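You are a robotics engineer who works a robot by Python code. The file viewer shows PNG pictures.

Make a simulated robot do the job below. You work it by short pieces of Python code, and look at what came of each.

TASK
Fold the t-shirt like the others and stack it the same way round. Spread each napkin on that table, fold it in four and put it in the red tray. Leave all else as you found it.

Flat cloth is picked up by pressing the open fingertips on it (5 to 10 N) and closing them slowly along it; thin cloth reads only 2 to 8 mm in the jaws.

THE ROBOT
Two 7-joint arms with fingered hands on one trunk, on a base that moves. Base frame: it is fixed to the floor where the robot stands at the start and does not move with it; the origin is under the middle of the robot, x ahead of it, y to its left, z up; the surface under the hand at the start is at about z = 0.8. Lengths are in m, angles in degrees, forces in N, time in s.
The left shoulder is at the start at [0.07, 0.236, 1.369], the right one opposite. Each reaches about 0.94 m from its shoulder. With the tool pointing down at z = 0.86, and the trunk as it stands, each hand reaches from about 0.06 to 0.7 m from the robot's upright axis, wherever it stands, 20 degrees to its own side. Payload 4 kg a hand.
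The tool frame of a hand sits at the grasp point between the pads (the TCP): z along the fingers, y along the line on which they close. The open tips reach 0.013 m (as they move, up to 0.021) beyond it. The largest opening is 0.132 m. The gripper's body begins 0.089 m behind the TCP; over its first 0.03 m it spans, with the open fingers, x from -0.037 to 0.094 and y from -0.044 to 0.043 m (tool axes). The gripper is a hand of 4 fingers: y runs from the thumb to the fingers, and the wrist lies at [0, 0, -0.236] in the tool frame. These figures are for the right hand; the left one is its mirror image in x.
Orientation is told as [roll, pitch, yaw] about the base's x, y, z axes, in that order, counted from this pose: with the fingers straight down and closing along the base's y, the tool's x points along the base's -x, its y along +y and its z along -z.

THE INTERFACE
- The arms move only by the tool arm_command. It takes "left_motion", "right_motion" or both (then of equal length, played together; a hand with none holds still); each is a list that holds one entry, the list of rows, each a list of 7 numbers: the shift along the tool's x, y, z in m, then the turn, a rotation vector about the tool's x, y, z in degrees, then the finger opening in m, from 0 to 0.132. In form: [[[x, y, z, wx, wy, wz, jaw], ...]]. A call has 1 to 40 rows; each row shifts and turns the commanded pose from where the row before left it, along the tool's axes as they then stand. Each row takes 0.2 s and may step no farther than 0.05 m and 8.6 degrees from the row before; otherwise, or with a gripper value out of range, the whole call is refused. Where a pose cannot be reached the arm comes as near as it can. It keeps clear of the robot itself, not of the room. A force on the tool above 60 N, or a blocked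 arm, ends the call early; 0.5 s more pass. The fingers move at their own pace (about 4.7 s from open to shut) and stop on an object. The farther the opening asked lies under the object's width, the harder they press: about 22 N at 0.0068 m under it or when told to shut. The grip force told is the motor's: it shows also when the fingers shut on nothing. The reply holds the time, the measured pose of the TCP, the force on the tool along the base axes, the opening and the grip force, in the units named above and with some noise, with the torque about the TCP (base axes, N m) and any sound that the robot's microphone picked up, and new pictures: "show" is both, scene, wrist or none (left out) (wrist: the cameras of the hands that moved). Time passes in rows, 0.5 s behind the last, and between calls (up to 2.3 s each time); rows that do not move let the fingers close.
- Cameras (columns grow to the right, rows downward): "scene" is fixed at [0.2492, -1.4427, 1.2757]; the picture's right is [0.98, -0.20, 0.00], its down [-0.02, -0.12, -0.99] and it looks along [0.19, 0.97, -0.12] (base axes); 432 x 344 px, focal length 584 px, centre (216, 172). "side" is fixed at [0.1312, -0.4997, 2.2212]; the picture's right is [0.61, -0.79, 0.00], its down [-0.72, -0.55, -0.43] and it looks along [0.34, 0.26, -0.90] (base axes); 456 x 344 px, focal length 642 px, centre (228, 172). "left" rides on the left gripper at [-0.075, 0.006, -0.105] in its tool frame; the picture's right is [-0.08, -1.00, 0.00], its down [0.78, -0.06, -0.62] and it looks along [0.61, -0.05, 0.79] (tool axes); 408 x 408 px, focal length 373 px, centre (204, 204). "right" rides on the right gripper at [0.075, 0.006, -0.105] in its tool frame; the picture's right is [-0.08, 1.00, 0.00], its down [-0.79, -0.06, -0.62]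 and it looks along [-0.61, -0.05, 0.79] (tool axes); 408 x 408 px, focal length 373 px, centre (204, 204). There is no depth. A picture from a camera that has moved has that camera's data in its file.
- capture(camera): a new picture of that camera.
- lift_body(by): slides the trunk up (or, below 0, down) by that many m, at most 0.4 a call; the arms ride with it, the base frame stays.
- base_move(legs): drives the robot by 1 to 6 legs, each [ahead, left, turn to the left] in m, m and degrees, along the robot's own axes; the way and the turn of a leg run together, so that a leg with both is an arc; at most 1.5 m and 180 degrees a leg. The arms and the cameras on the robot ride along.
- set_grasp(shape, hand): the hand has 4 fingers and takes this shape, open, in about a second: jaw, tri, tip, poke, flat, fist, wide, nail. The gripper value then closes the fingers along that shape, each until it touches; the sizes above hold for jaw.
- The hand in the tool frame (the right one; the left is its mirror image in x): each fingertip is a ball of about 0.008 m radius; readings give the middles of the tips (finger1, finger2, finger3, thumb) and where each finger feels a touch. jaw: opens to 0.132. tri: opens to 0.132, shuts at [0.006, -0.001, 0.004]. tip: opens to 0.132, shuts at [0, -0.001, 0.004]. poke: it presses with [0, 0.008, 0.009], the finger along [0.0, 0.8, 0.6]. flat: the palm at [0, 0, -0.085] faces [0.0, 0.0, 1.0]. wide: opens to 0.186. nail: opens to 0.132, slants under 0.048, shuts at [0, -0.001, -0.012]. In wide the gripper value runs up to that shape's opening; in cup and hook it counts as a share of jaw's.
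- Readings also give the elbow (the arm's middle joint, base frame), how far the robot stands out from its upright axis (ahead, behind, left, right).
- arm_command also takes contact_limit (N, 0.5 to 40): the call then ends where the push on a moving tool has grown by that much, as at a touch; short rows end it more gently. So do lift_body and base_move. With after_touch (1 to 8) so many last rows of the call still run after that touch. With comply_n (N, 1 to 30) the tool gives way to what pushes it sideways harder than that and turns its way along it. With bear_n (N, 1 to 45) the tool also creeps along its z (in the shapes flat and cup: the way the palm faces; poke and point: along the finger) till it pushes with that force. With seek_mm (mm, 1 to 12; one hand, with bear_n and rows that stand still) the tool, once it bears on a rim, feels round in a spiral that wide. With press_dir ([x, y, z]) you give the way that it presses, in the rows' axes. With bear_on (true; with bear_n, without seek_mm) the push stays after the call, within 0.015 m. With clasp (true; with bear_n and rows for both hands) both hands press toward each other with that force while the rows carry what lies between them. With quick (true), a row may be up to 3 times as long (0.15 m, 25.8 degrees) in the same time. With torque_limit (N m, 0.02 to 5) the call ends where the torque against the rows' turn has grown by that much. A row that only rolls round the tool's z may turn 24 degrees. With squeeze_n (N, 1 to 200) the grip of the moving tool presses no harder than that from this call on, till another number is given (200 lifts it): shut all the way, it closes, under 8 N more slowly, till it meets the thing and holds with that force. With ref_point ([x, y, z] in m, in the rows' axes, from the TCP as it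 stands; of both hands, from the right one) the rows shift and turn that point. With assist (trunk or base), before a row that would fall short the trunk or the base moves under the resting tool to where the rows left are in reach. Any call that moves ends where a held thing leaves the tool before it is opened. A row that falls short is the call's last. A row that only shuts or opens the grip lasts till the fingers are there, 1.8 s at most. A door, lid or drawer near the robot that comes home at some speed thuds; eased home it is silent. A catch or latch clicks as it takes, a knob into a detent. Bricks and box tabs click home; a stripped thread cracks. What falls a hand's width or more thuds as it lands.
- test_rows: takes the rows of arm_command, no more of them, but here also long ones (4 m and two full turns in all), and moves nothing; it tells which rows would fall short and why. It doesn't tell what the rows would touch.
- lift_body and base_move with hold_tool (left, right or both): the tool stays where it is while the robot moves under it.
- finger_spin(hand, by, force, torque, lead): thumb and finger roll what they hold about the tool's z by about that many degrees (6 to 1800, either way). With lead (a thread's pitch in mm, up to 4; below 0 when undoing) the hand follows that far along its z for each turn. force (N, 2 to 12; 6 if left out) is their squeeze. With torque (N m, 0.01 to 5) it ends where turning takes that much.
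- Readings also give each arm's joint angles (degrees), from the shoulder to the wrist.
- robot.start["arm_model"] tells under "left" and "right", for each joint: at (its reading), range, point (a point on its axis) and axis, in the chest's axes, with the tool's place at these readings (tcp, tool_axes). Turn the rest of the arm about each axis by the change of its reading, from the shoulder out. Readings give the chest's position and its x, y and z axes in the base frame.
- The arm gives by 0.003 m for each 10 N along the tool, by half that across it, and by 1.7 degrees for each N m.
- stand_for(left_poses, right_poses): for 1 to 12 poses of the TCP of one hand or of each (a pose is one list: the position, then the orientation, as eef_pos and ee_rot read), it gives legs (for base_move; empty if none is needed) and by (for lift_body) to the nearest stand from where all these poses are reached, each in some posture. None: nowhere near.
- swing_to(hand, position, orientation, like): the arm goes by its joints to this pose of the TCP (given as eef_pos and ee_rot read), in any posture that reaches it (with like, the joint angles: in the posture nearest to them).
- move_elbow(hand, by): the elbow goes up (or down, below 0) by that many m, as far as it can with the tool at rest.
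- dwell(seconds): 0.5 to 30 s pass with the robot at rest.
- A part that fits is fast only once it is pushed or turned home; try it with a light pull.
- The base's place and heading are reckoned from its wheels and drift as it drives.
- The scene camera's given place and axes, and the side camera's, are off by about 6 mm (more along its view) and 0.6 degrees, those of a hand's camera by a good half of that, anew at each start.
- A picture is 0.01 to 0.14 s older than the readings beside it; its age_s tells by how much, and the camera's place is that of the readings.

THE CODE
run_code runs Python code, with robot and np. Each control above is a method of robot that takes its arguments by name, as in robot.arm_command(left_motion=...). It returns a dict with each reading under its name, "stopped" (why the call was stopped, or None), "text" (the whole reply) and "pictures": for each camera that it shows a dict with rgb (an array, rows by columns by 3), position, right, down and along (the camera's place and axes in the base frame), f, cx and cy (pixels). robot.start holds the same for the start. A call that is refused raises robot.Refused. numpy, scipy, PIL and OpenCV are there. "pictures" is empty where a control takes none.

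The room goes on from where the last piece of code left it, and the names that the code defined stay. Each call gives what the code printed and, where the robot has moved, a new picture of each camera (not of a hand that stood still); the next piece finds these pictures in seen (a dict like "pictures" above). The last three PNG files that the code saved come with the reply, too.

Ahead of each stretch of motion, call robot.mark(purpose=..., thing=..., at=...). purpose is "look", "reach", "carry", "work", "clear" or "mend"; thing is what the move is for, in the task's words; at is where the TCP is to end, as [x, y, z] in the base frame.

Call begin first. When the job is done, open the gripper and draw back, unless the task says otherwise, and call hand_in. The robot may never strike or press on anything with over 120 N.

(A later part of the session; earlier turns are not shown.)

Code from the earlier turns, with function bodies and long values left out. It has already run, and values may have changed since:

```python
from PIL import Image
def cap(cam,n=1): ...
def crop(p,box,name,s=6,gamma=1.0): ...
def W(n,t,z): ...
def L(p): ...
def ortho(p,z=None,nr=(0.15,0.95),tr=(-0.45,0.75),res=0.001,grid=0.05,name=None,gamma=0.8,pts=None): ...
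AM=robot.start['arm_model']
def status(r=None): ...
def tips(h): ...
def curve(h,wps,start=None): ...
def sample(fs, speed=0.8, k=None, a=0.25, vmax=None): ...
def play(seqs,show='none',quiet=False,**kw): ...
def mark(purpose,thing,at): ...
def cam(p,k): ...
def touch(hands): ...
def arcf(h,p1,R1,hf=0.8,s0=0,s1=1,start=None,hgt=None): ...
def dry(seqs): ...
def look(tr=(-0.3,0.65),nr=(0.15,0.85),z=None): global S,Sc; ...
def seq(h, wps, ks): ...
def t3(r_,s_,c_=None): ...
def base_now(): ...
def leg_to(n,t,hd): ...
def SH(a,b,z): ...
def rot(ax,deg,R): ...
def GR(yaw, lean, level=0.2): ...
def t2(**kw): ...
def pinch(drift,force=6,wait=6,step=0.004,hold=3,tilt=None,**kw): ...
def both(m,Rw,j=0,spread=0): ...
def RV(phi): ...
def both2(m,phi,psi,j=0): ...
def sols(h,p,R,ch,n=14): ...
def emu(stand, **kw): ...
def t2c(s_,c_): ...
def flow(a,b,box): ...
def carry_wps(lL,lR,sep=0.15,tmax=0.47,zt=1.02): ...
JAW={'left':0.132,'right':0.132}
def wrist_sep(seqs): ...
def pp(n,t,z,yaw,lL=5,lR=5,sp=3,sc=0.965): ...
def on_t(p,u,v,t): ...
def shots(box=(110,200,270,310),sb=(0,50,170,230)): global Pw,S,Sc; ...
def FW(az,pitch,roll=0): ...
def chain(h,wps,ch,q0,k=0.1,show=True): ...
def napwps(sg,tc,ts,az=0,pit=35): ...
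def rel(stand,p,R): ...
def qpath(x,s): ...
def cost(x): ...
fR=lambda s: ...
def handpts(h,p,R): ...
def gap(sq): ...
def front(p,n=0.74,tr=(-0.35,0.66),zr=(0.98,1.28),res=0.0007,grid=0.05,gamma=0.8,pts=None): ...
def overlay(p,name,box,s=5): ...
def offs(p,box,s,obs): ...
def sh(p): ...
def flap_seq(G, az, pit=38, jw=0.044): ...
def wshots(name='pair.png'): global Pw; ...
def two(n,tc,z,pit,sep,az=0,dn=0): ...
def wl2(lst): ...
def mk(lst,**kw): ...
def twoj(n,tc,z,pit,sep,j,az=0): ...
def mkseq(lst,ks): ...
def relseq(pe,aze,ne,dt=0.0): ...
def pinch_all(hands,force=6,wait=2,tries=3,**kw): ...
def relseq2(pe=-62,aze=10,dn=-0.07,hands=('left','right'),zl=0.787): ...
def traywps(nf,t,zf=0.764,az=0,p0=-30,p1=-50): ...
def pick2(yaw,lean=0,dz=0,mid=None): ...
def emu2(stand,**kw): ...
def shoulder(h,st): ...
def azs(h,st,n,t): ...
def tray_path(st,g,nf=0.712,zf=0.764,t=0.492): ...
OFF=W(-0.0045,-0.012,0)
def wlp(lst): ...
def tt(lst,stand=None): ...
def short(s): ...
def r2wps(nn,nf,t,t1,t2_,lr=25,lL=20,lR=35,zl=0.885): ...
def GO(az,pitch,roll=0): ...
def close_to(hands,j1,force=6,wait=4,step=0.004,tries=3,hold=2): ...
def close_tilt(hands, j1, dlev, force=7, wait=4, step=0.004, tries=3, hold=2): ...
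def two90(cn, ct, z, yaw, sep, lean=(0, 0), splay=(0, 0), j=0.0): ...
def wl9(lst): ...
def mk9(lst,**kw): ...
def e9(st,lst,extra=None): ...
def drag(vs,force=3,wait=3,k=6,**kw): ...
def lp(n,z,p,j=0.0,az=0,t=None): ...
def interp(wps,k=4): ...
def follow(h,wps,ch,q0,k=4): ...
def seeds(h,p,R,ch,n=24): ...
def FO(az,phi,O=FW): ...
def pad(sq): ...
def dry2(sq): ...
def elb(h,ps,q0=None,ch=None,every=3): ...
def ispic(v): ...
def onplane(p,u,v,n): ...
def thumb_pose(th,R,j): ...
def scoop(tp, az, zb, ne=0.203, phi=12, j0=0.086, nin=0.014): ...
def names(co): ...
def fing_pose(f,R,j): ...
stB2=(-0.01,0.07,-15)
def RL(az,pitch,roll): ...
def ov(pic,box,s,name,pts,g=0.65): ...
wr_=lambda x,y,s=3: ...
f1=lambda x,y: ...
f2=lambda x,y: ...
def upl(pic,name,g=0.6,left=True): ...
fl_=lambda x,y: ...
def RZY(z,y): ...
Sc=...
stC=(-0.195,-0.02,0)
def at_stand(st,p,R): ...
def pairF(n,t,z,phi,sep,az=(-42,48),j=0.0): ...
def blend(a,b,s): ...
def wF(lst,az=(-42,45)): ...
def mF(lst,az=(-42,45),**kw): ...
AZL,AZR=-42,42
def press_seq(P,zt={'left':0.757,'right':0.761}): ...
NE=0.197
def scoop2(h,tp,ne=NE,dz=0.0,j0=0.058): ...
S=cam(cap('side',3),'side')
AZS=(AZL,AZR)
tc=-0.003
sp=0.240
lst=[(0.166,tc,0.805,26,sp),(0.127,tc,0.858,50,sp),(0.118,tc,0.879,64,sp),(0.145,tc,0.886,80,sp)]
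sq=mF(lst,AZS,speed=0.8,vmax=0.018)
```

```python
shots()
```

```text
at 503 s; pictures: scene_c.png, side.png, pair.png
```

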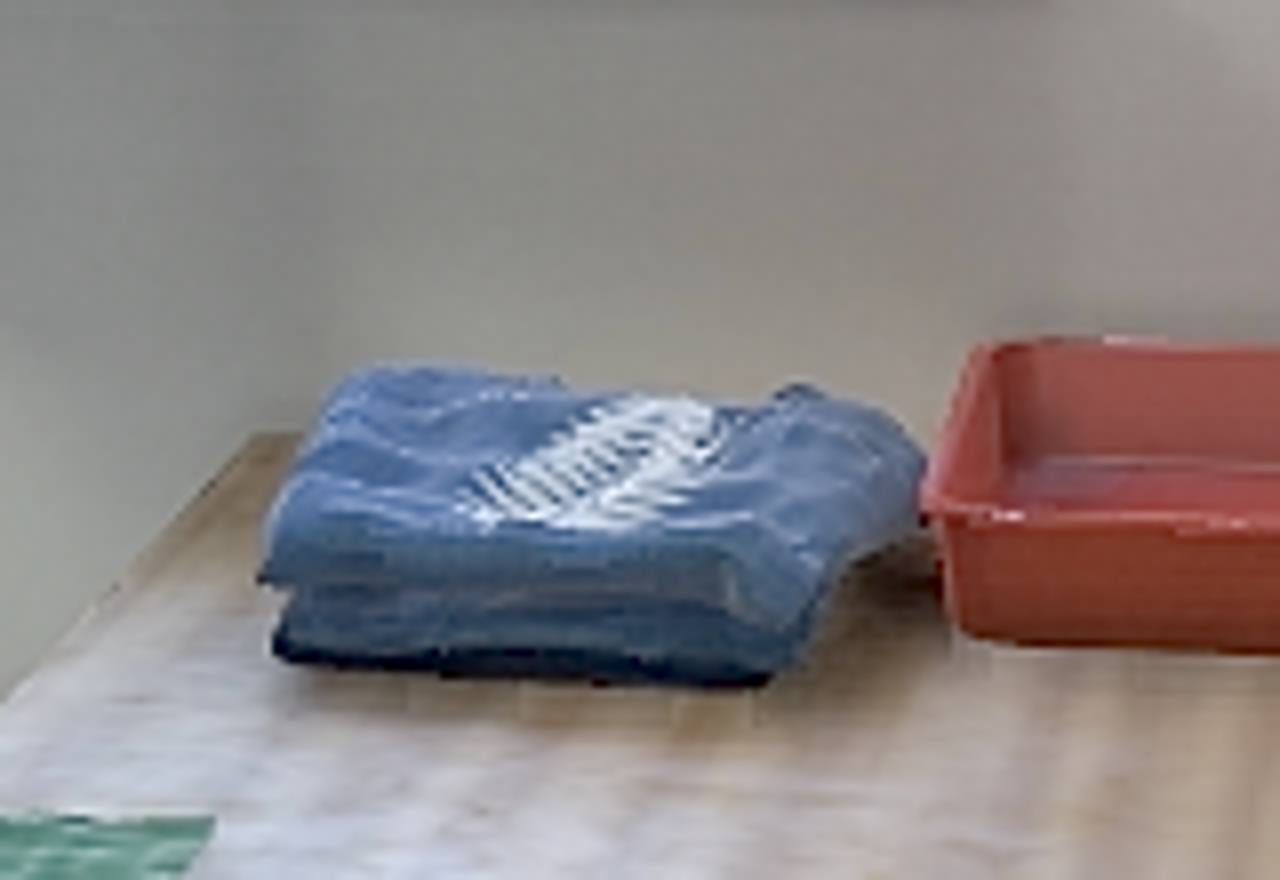

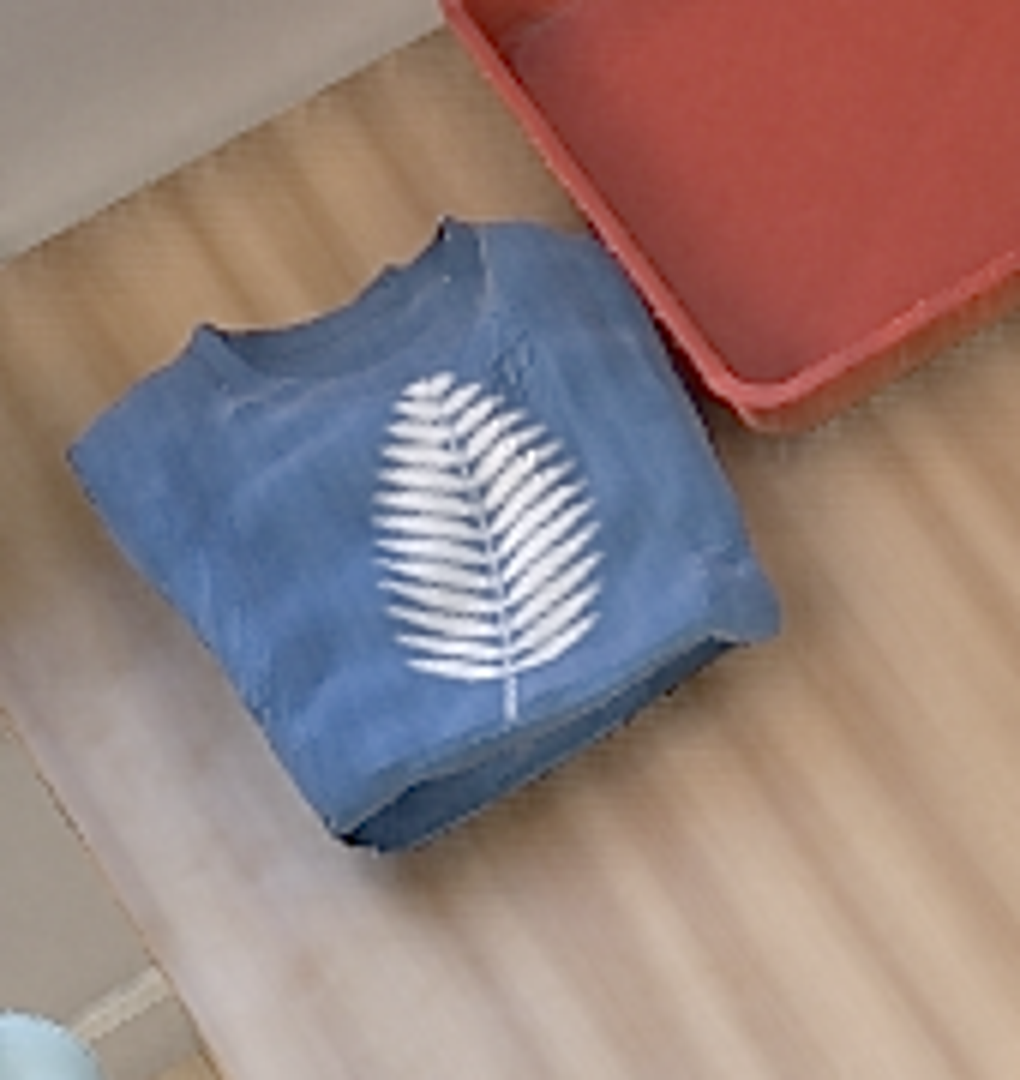

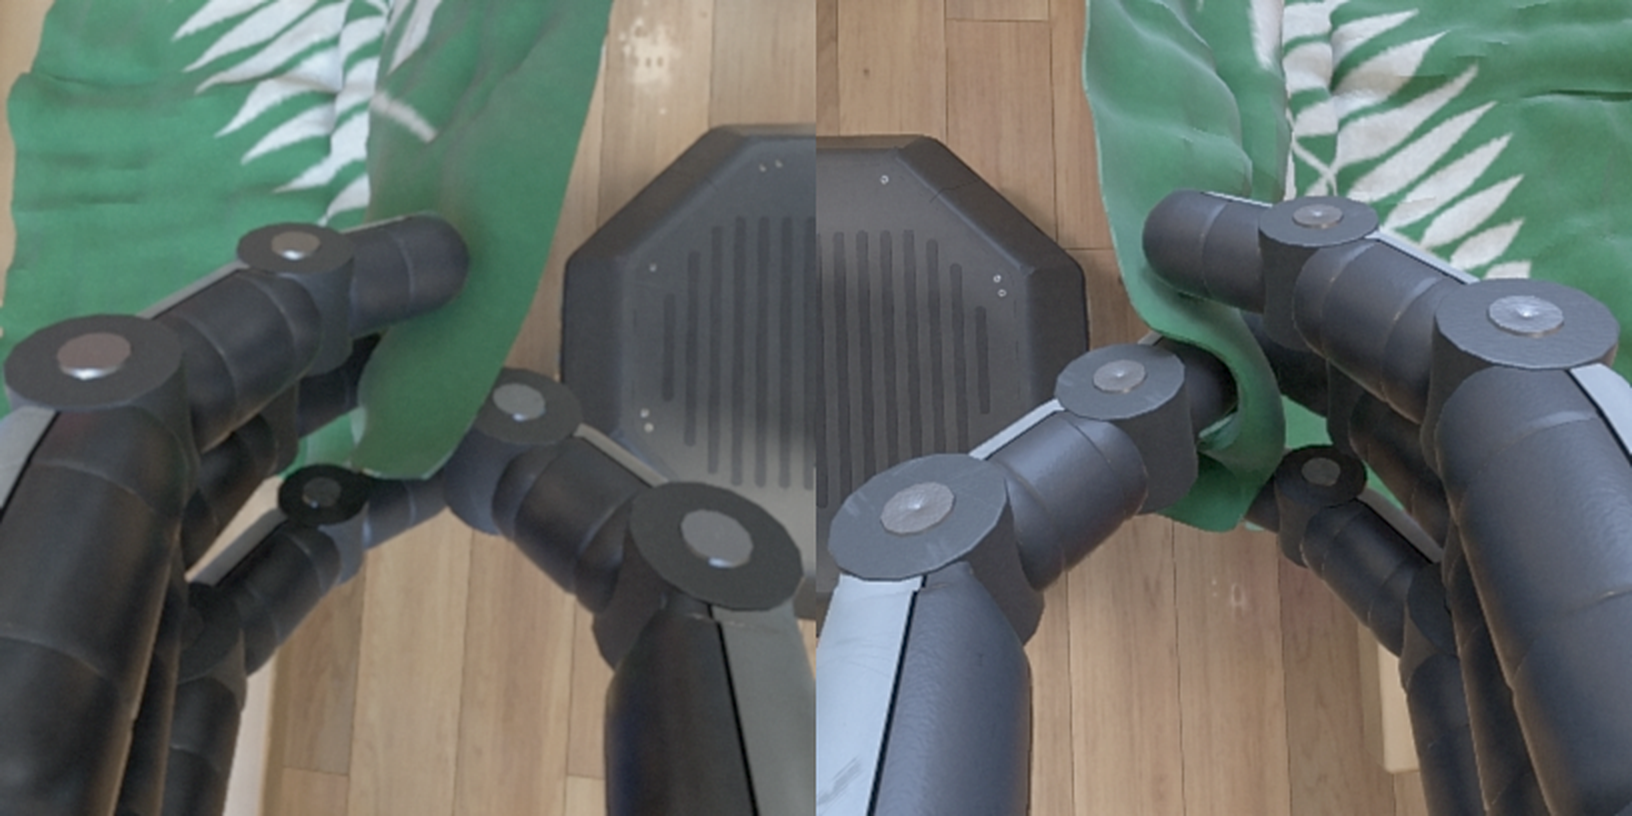

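```python
ortho(S,name='o_side.png',tr=(-0.4,0.3),nr=(0.05,0.55),gamma=0.65,res=0.0006)
Image.fromarray((255*(Sc['rgb']/255.)**0.7).astype(np.uint8)).resize((1296,1032),Image.LANCZOS).save('scene_c.png')
Image.fromarray((255*(S['rgb']/255.)**0.7).astype(np.uint8)).resize((1368,1032),Image.LANCZOS).save('side.png')
tc=-0.006;sp=0.240
sq=mF([(0.195,tc,0.88,100,sp),(0.247,tc,0.85,122,sp),(0.276,tc,0.80,138,sp)],AZS,vmax=0.02)
dry(sq);print(gap(sq))
for h in sq:
    p,R,_=sq[h][-1];P_,r_=handpts(h,p,R);print(h,L(P_).round(3).tolist(),r_)
```

```text
13 every row is in reach
left 
0.179
left [[0.276, 0.114, 0.8], [0.304, 0.147, 0.825], [0.337, 0.188, 0.855], [0.37, 0.228, 0.885], [0.406, 0.272, 0.917], [0.381, 0.128, 0.886], [0.376, 0.157, 0.882], [0.323, 0.231, 0.842]] [0.03  0.045 0.045 0.045 0.06  0.018 0.015 0.015]
right [[0.276, -0.126, 0.8], [0.304, -0.159, 0.825], [0.337, -0.2, 0.855], [0.37, -0.24, 0.885], [0.406, -0.284, 0.917], [0.381, -0.14, 0.886], [0.376, -0.169, 0.882], [0.323, -0.243, 0.842]] [0.03  0.045 0.045 0.045 0.06  0.018 0.015 0.015]
at 503 s; pictures: scene, side, o_side.png, scene_c.png, side.png
```

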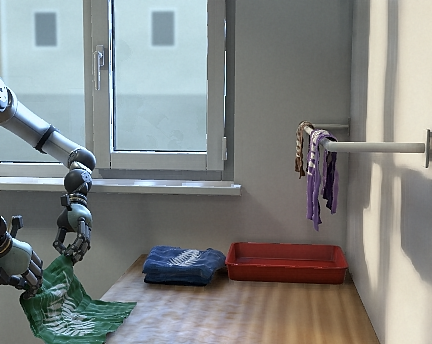

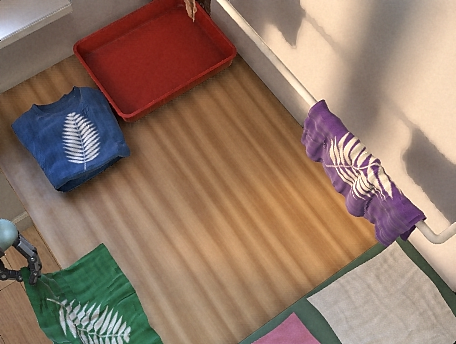

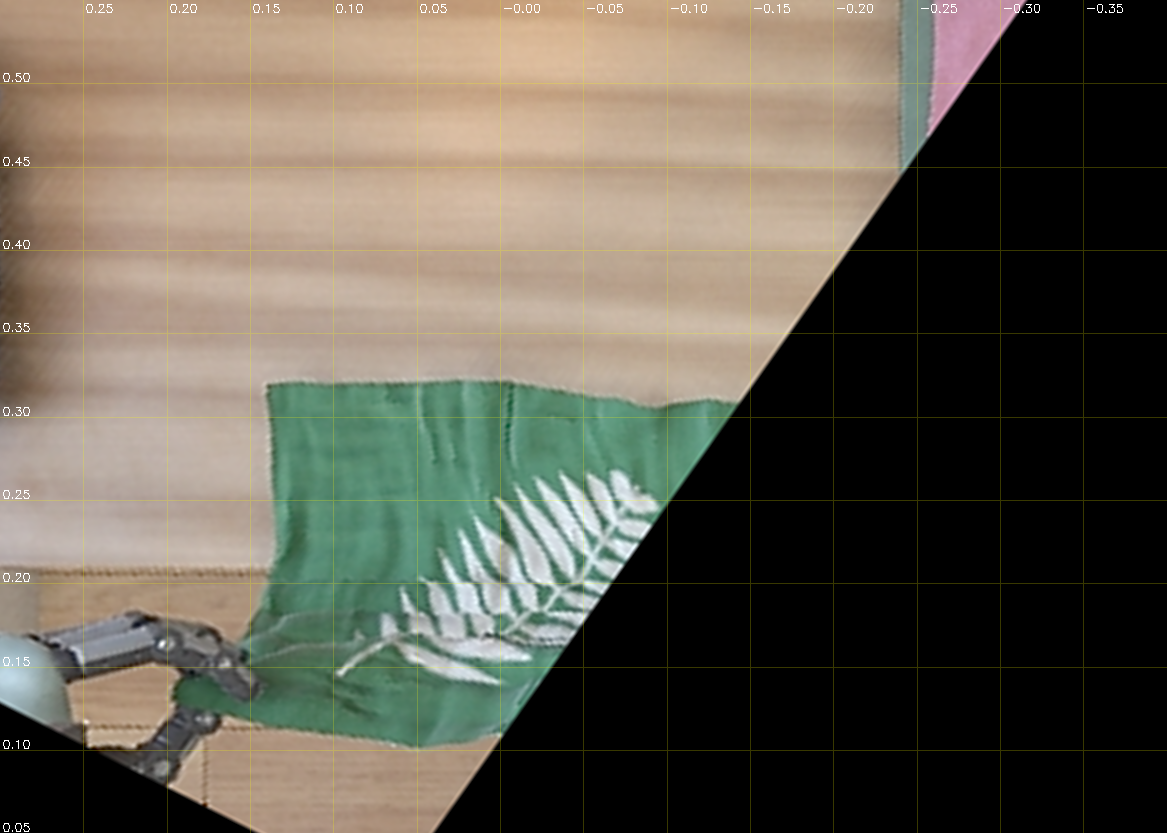

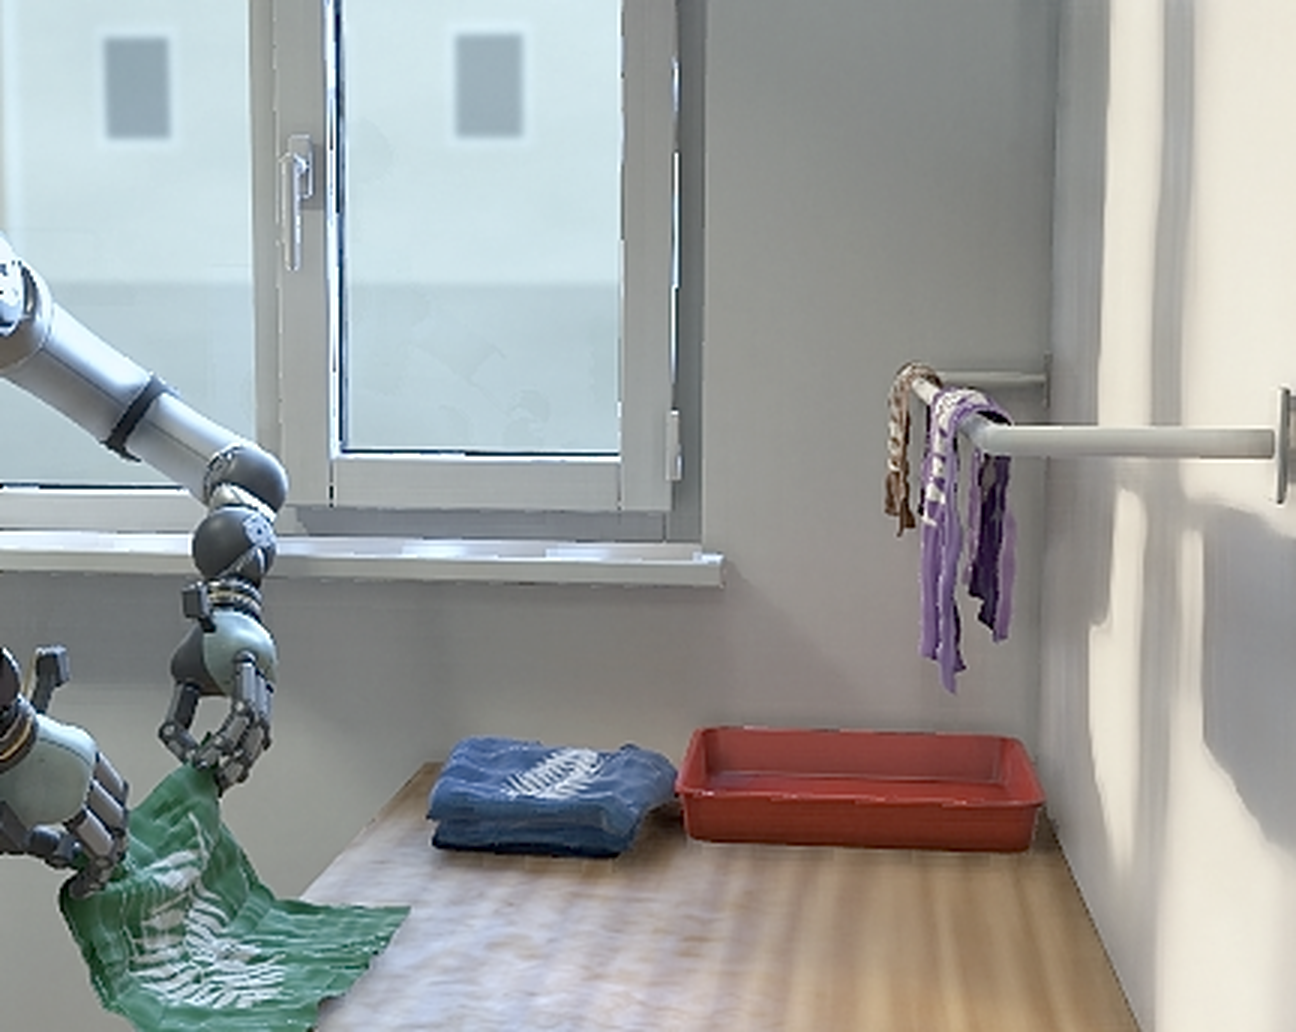

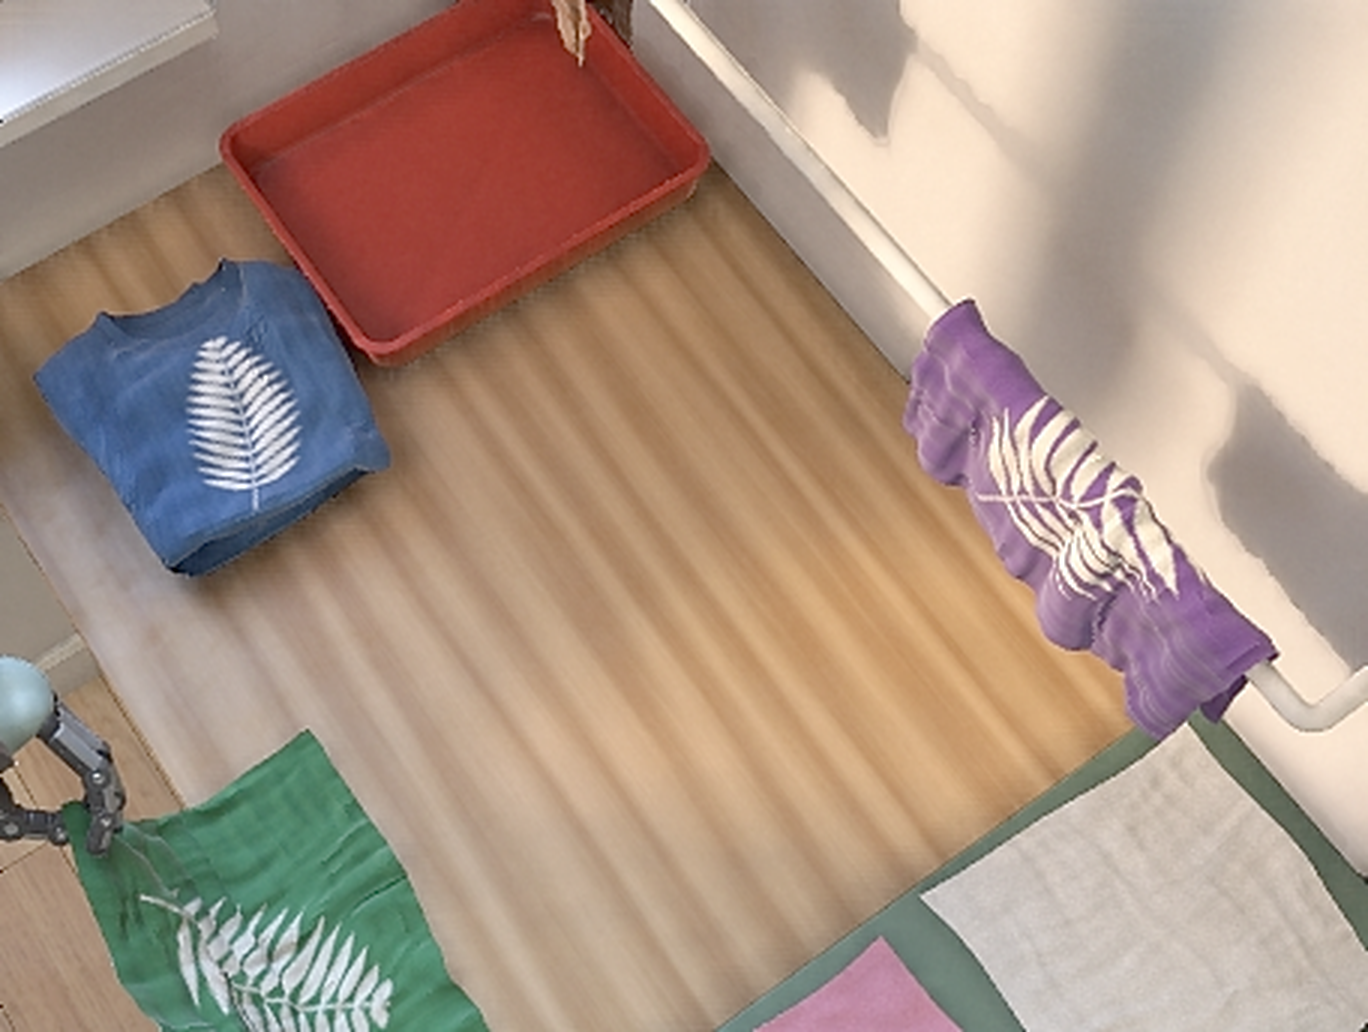

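```python
tc=-0.006;sp=0.240
sq=mF([(0.195,tc,0.88,100,sp),(0.247,tc,0.85,122,sp),(0.274,tc,0.803,137,sp)],AZS,vmax=0.018)
mark('work','green napkin: first fold',W(0.274,tc,0.803))
r=play(sq)
def lk(tr=(-0.3,0.3),nr=(0.08,0.5),box=(0,200,220,344)):
    global S,Sc
    S=cam(cap('side',3),'side');ortho(S,name='o_side.png',tr=tr,nr=nr,gamma=0.65,res=0.0005)
    Sc=cam(cap('scene',3),'scene');crop(Sc,box,'scene_c.png',6,0.65)
    wshots()
lk()
```

```text
left ntz [0.2755 0.1149 0.8021] rpy [-55.4, -26.9, -73.4] F [2.5, 1.4, -1.2] w 0.0 gf 10.0 q [69, 12, -128, 31, -70, 80, 123]
right ntz [ 0.2734 -0.1254  0.8035] rpy [-54.8, 27.2, -140.1] F [-1.1, 1.0, -1.3] w 0.0 gf 10.1 q [68, 17, -116, 39, -70, 68, 127]
clock 507.6 base [-0.1931, 0.0379, -16.3] chest z 1.3019
at 508 s; pictures: scene, right, left, side, o_side.png, scene_c.png, pair.png
```

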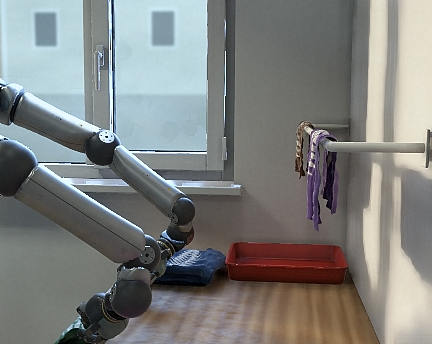

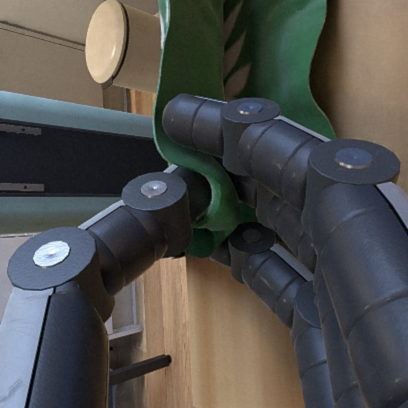

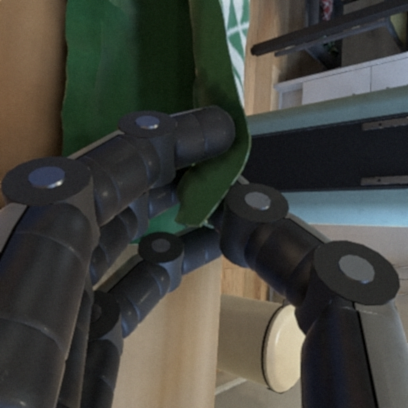

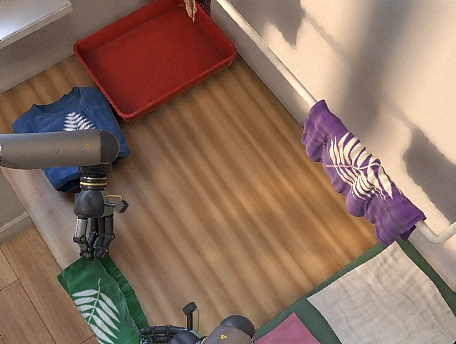

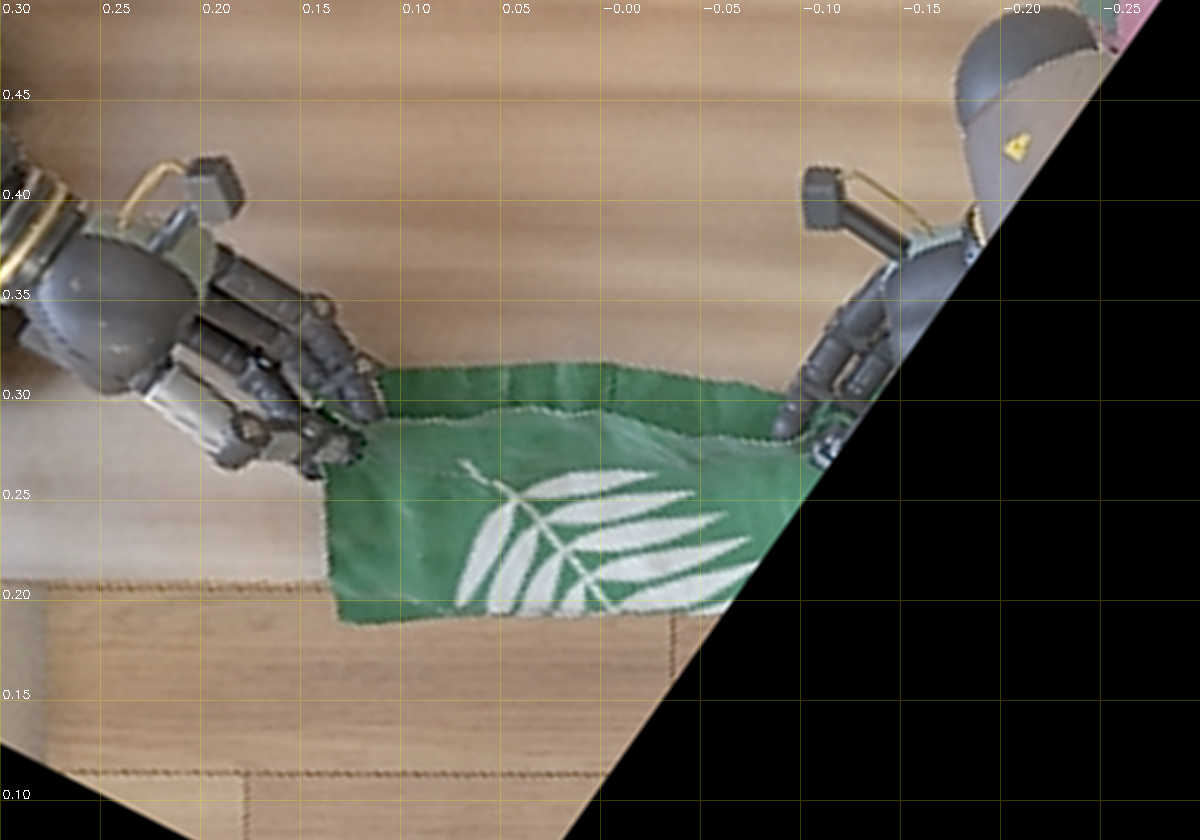

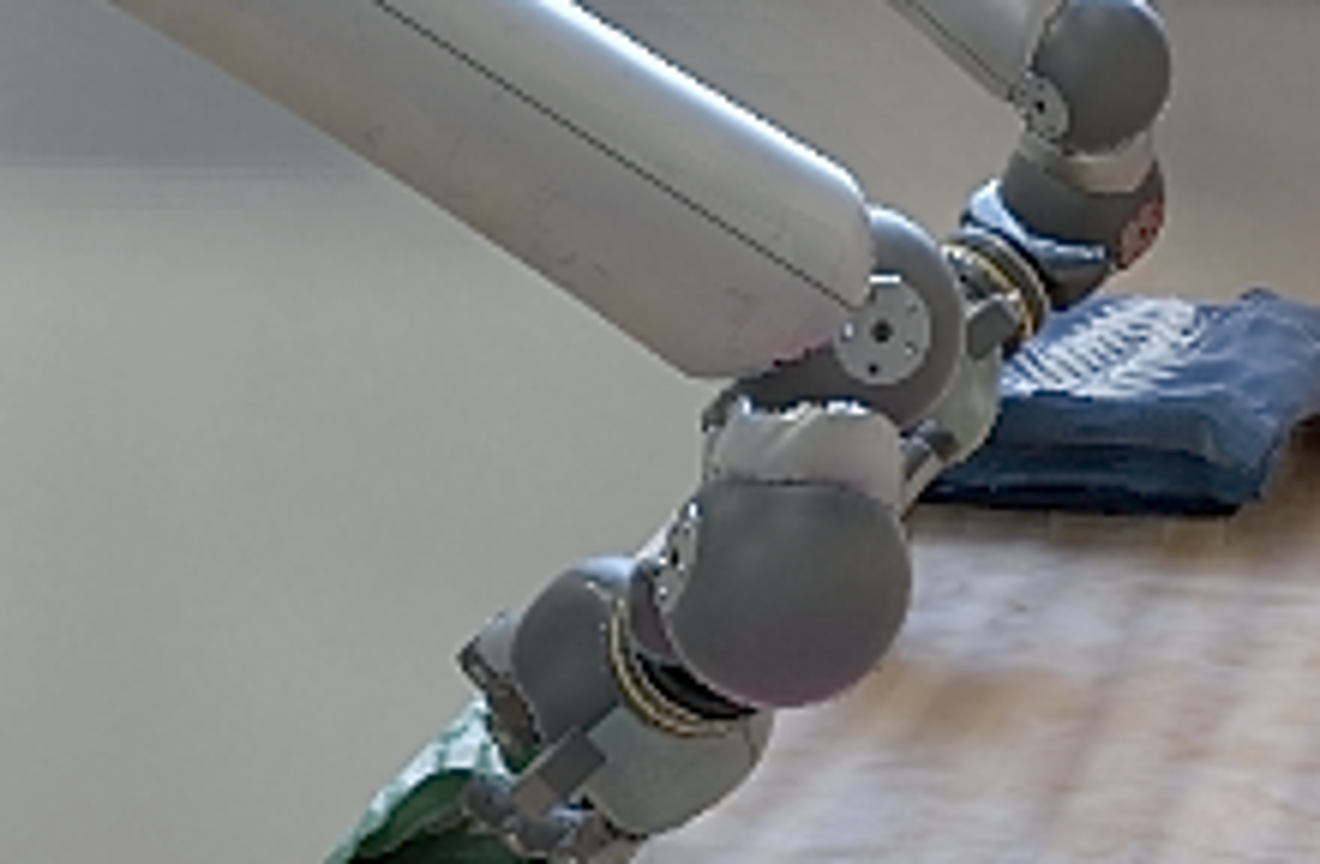

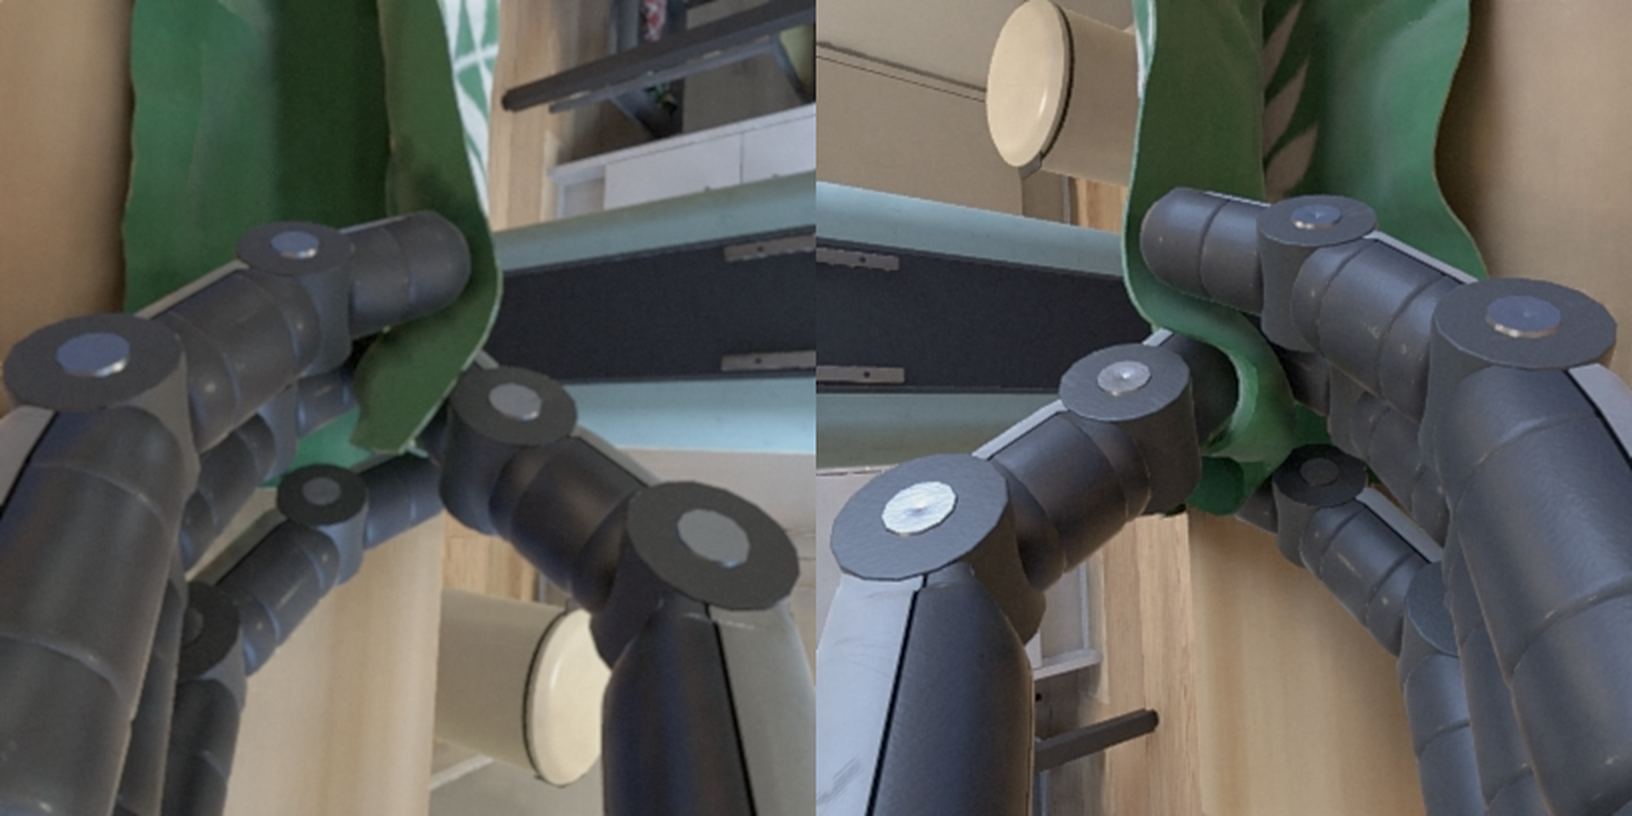

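```python
rl=[(0.288,tc,0.801,137,sp,0.0),(0.294,tc,0.800,136,sp,0.012),(0.302,tc,0.802,133,sp,0.026),(0.330,tc,0.806,126,sp+0.01,0.038),(0.345,tc,0.83,116,sp+0.02,0.05)]
w=wF(rl,AZS);ks=[2,2,3,4,3]
sq={h:seq(h,w[h],ks) for h in w}
for h in w:
    for p,R,j in w[h]:
        tp=[p+R@np.array([x,j/2+0.008,0.005]) for x in(-0.023,0,0.023)]+[p+R@np.array([0,-j/2-0.01,0.004])]
        print(h,L(np.array(tp)).round(3).tolist())
def RD(th): # tool down, y (thumb->fingers) at angle th from +n (ccw)
    return RZY((0,0,-1),(np.cos(np.radians(th)),np.sin(np.radians(th)),0))
# right hand on to the press pose and the turn
rr=[(W(0.32,-0.09,0.87),FO(25,95),0.08),(W(0.275,-0.02,0.84),RD(-70),0.12),(W(0.267,-0.02,0.79),RD(-90),0.132)]
f,_=curve('right',rr,start=sq['right'][-1]);s2=sample({'right':f})['right']
turn=[]
for th,nt in [(0,0.267),(25,0.315),(50,0.30),(75,0.265),(90,0.235),(90,0.208)]:
    R=RD(-90+th);turn.append((W(nt,0.083,0.755)+0.103*R[:,1],R,0.132))
print(len(s2))
q=elb('right',sq['right']+s2,every=4)
for x in turn:q=elb('right',[x],q0=q)
print(t2(right=w['right']+rr+turn))
print([ (j['range']) for j in AM['right']['joints']] if isinstance(AM['right'],dict) and 'joints' in AM['right'] else AM['right'].keys())
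```

```text
left [[0.302, 0.094, 0.803], [0.291, 0.111, 0.793], [0.279, 0.128, 0.782], [0.279, 0.111, 0.806]]
left [[0.312, 0.094, 0.798], [0.301, 0.111, 0.787], [0.29, 0.128, 0.777], [0.281, 0.111, 0.809]]
left [[0.325, 0.094, 0.796], [0.315, 0.111, 0.785], [0.304, 0.128, 0.774], [0.283, 0.111, 0.816]]
left [[0.359, 0.099, 0.8], [0.35, 0.116, 0.787], [0.341, 0.133, 0.775], [0.305, 0.116, 0.821]]
left [[0.38, 0.104, 0.826], [0.373, 0.121, 0.812], [0.366, 0.138, 0.798], [0.312, 0.121, 0.843]]
right [[0.279, -0.14, 0.782], [0.291, -0.123, 0.793], [0.302, -0.106, 0.803], [0.279, -0.123, 0.806]]
right [[0.29, -0.14, 0.777], [0.301, -0.123, 0.787], [0.312, -0.106, 0.798], [0.281, -0.123, 0.809]]
right [[0.304, -0.14, 0.774], [0.315, -0.123, 0.785], [0.325, -0.106, 0.796], [0.283, -0.123, 0.816]]
right [[0.341, -0.145, 0.775], [0.35, -0.128, 0.787], [0.359, -0.111, 0.8], [0.305, -0.128, 0.821]]
right [[0.366, -0.15, 0.798], [0.373, -0.133, 0.812], [0.38, -0.116, 0.826], [0.312, -0.133, 0.843]]
21
0 [  69   14 -123   35  -65   75  130] 0.0 elb [ 0.19 -0.31  1.16]
4 [  70   13 -126   34  -59   77  135] 0.0 elb [ 0.2  -0.3   1.16]
8 [  70   15 -122   35  -60   71  132] 0.0 elb [ 0.2  -0.31  1.17]
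12 [  71   23 -105   45  -65   52  126] 0.0 elb [ 0.19 -0.36  1.19]
16 [ 70  34 -92  69 -63  29 133] 0.0 elb [ 0.17 -0.42  1.2 ]
20 [ 71  36 -87  95 -65  -2 155] 0.0 elb [ 0.17 -0.43  1.2 ]
24 [ 54  23 -63  94 -84 -28 172] 0.052 elb [ 0.16 -0.36  1.12]
28 [ 44   0 -42  83 -84 -63 172] 0.204 elb [ 0.14 -0.23  1.07]
32 [   9  -14  -16   93  -36 -108  139] 0.0 elb [-0.04 -0.16  0.97]
34 [   8  -10  -20   92  -26 -105  138] 0.0 elb [-0.04 -0.18  0.97]
0 [  9  -8 -23  88 -23 -99 137] 0.0 elb [-0.04 -0.19  0.97]
0 [ 25 -11 -18  65 -30 -93 117] 0.0 elb [ 0.05 -0.18  1.01]
0 [ 33 -12 -20  53 -38 -87 102] 0.0 elb [ 0.09 -0.17  1.04]
0 [ 37 -14 -25  46 -46 -84  90] 0.0 elb [ 0.1  -0.15  1.05]
0 [ 36 -16 -29  47 -52 -83  85] 0.0 elb [ 0.1  -0.14  1.05]
0 [ 31 -16 -28  55 -56 -88  88] 0.0 elb [ 0.07 -0.14  1.03]
right hand would fall short: row 7, 8, 9, 10, 11 (row 7: joint 5, 7 at its end (1 is at the shoulder); short by 0.055 m and 46.0 degrees; another post
dict_keys(['at', 'range', 'point', 'axis', 'slides', 'tcp', 'tool_axes'])
at 508 s; pictures: scene, side
```

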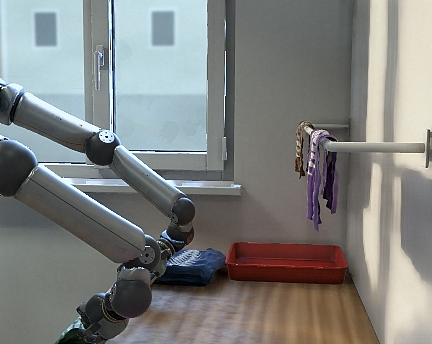

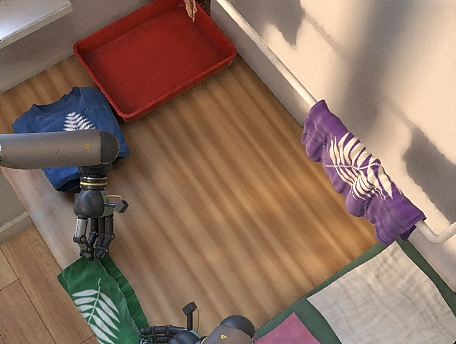

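```python
print(np.round(AM['left']['range']).tolist())
ll=[(W(0.32,0.08,0.87),RD(-25),0.09),(W(0.275,0.0,0.84),RD(-75),0.13),(W(0.267,-0.02,0.79),RD(-90),0.132)]
f,_=curve('left',ll,start=sq['left'][-1]);s2=sample({'left':f})['left']
print(len(s2))
q=elb('left',sq['left']+s2,every=4)
for x in turn:q=elb('left',[x],q0=q)
print(t2(left=w['left']+ll+turn))
# second fold with narrow pair
for tc2 in (0.02,0.05):
    w2=wF([(0.187,tc2,0.77,12,0.10),(0.166,tc2,.805,26,0.10),(0.127,tc2,.858,50,0.10),(0.118,tc2,.879,64,0.10),(0.145,tc2,.886,80,0.10),(0.195,tc2,0.88,100,0.10),(0.247,tc2,0.85,122,0.10),(0.288,tc2,0.80,137,0.10)],AZS)
    print(tc2,gap(w2))
    back=wF([(0.3,-0.006,0.86,110,0.26),(0.2,-0.006,0.88,70,0.26),(0.16,0,0.82,30,0.22)],AZS)
    print(t2(left=back['left']+w2['left'],right=back['right']+w2['right']))
```

```text
[[-66.0, 170.0], [-23.0, 147.0], [-147.0, 147.0], [2.0, 144.0], [-84.0, 84.0], [-115.0, 115.0], [-172.0, 172.0]]
21
0 [  69   12 -131   31  -62   82  130] 0.0 elb [0.19 0.27 1.16]
4 [  70   12 -132   33  -54   81  136] 0.0 elb [0.19 0.27 1.16]
8 [  71   14 -128   34  -55   76  133] 0.0 elb [0.19 0.28 1.17]
12 [  73   22 -112   43  -63   58  125] 0.0 elb [0.19 0.32 1.19]
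16 [  75   28 -103   57  -65   40  124] 0.0 elb [0.18 0.36 1.21]
20 [  83   28 -104   80  -68   14  129] 0.0 elb [0.19 0.36 1.25]
24 [  88   20 -109   92  -71   -3  129] 0.0 elb [0.21 0.31 1.28]
28 [  88   13 -112   93  -68   -3  108] 0.0 elb [0.22 0.27 1.28]
32 [  84    6 -116   88  -64   -5   85] 0.0 elb [0.22 0.23 1.25]
34 [  81    5 -115   85  -63   -7   80] 0.0 elb [0.22 0.23 1.23]
0 [  77    4 -116   80  -61   -9   76] 0.0 elb [0.21 0.22 1.21]
0 [  74   -1 -112   56  -64   -2   83] 0.0 elb [0.2  0.19 1.2 ]
0 [  72    2 -105   51  -66   -5  100] 0.0 elb [0.2  0.2  1.18]
0 [ 69  11 -98  60 -69 -12 123] 0.0 elb [0.19 0.26 1.17]
0 [ 66  18 -94  70 -71 -18 140] 0.0 elb [0.18 0.3  1.16]
0 [ 65  21 -93  77 -72 -20 144] 0.0 elb [0.18 0.31 1.16]
every row is in reach
0.02 0.04
every row is in reach
0.05 0.04
every row is in reach
at 508 s; pictures: scene, side
```

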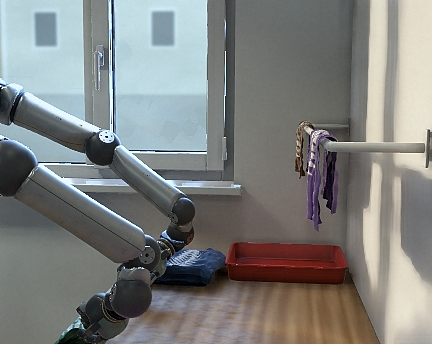

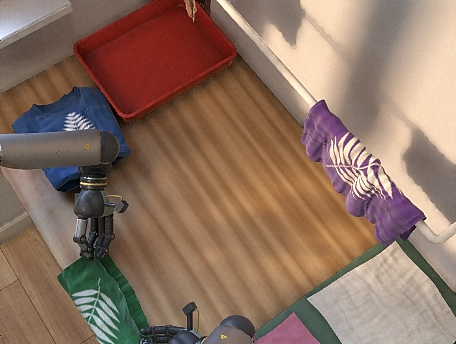

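```python
mark('clear','green napkin: let go of the first fold',W(0.345,tc,0.83))
r=play(sq)
lk()
```

```text
left ntz [0.343  0.1239 0.831 ] rpy [-33.3, -36.8, -85.9] F [2.4, 1.3, -1.2] w 0.0482 gf 0.1 q [68, 24, -93, 41, -78, 42, 112]
right ntz [ 0.345  -0.1358  0.8306] rpy [-34.0, 37.2, -129.2] F [-0.3, 1.0, -1.0] w 0.0485 gf 0.0 q [69, 27, -96, 50, -69, 44, 122]
clock 511.5 base [-0.1931, 0.0379, -16.3] chest z 1.3018
at 512 s; pictures: scene, right, left, side, o_side.png, scene_c.png, pair.png
```

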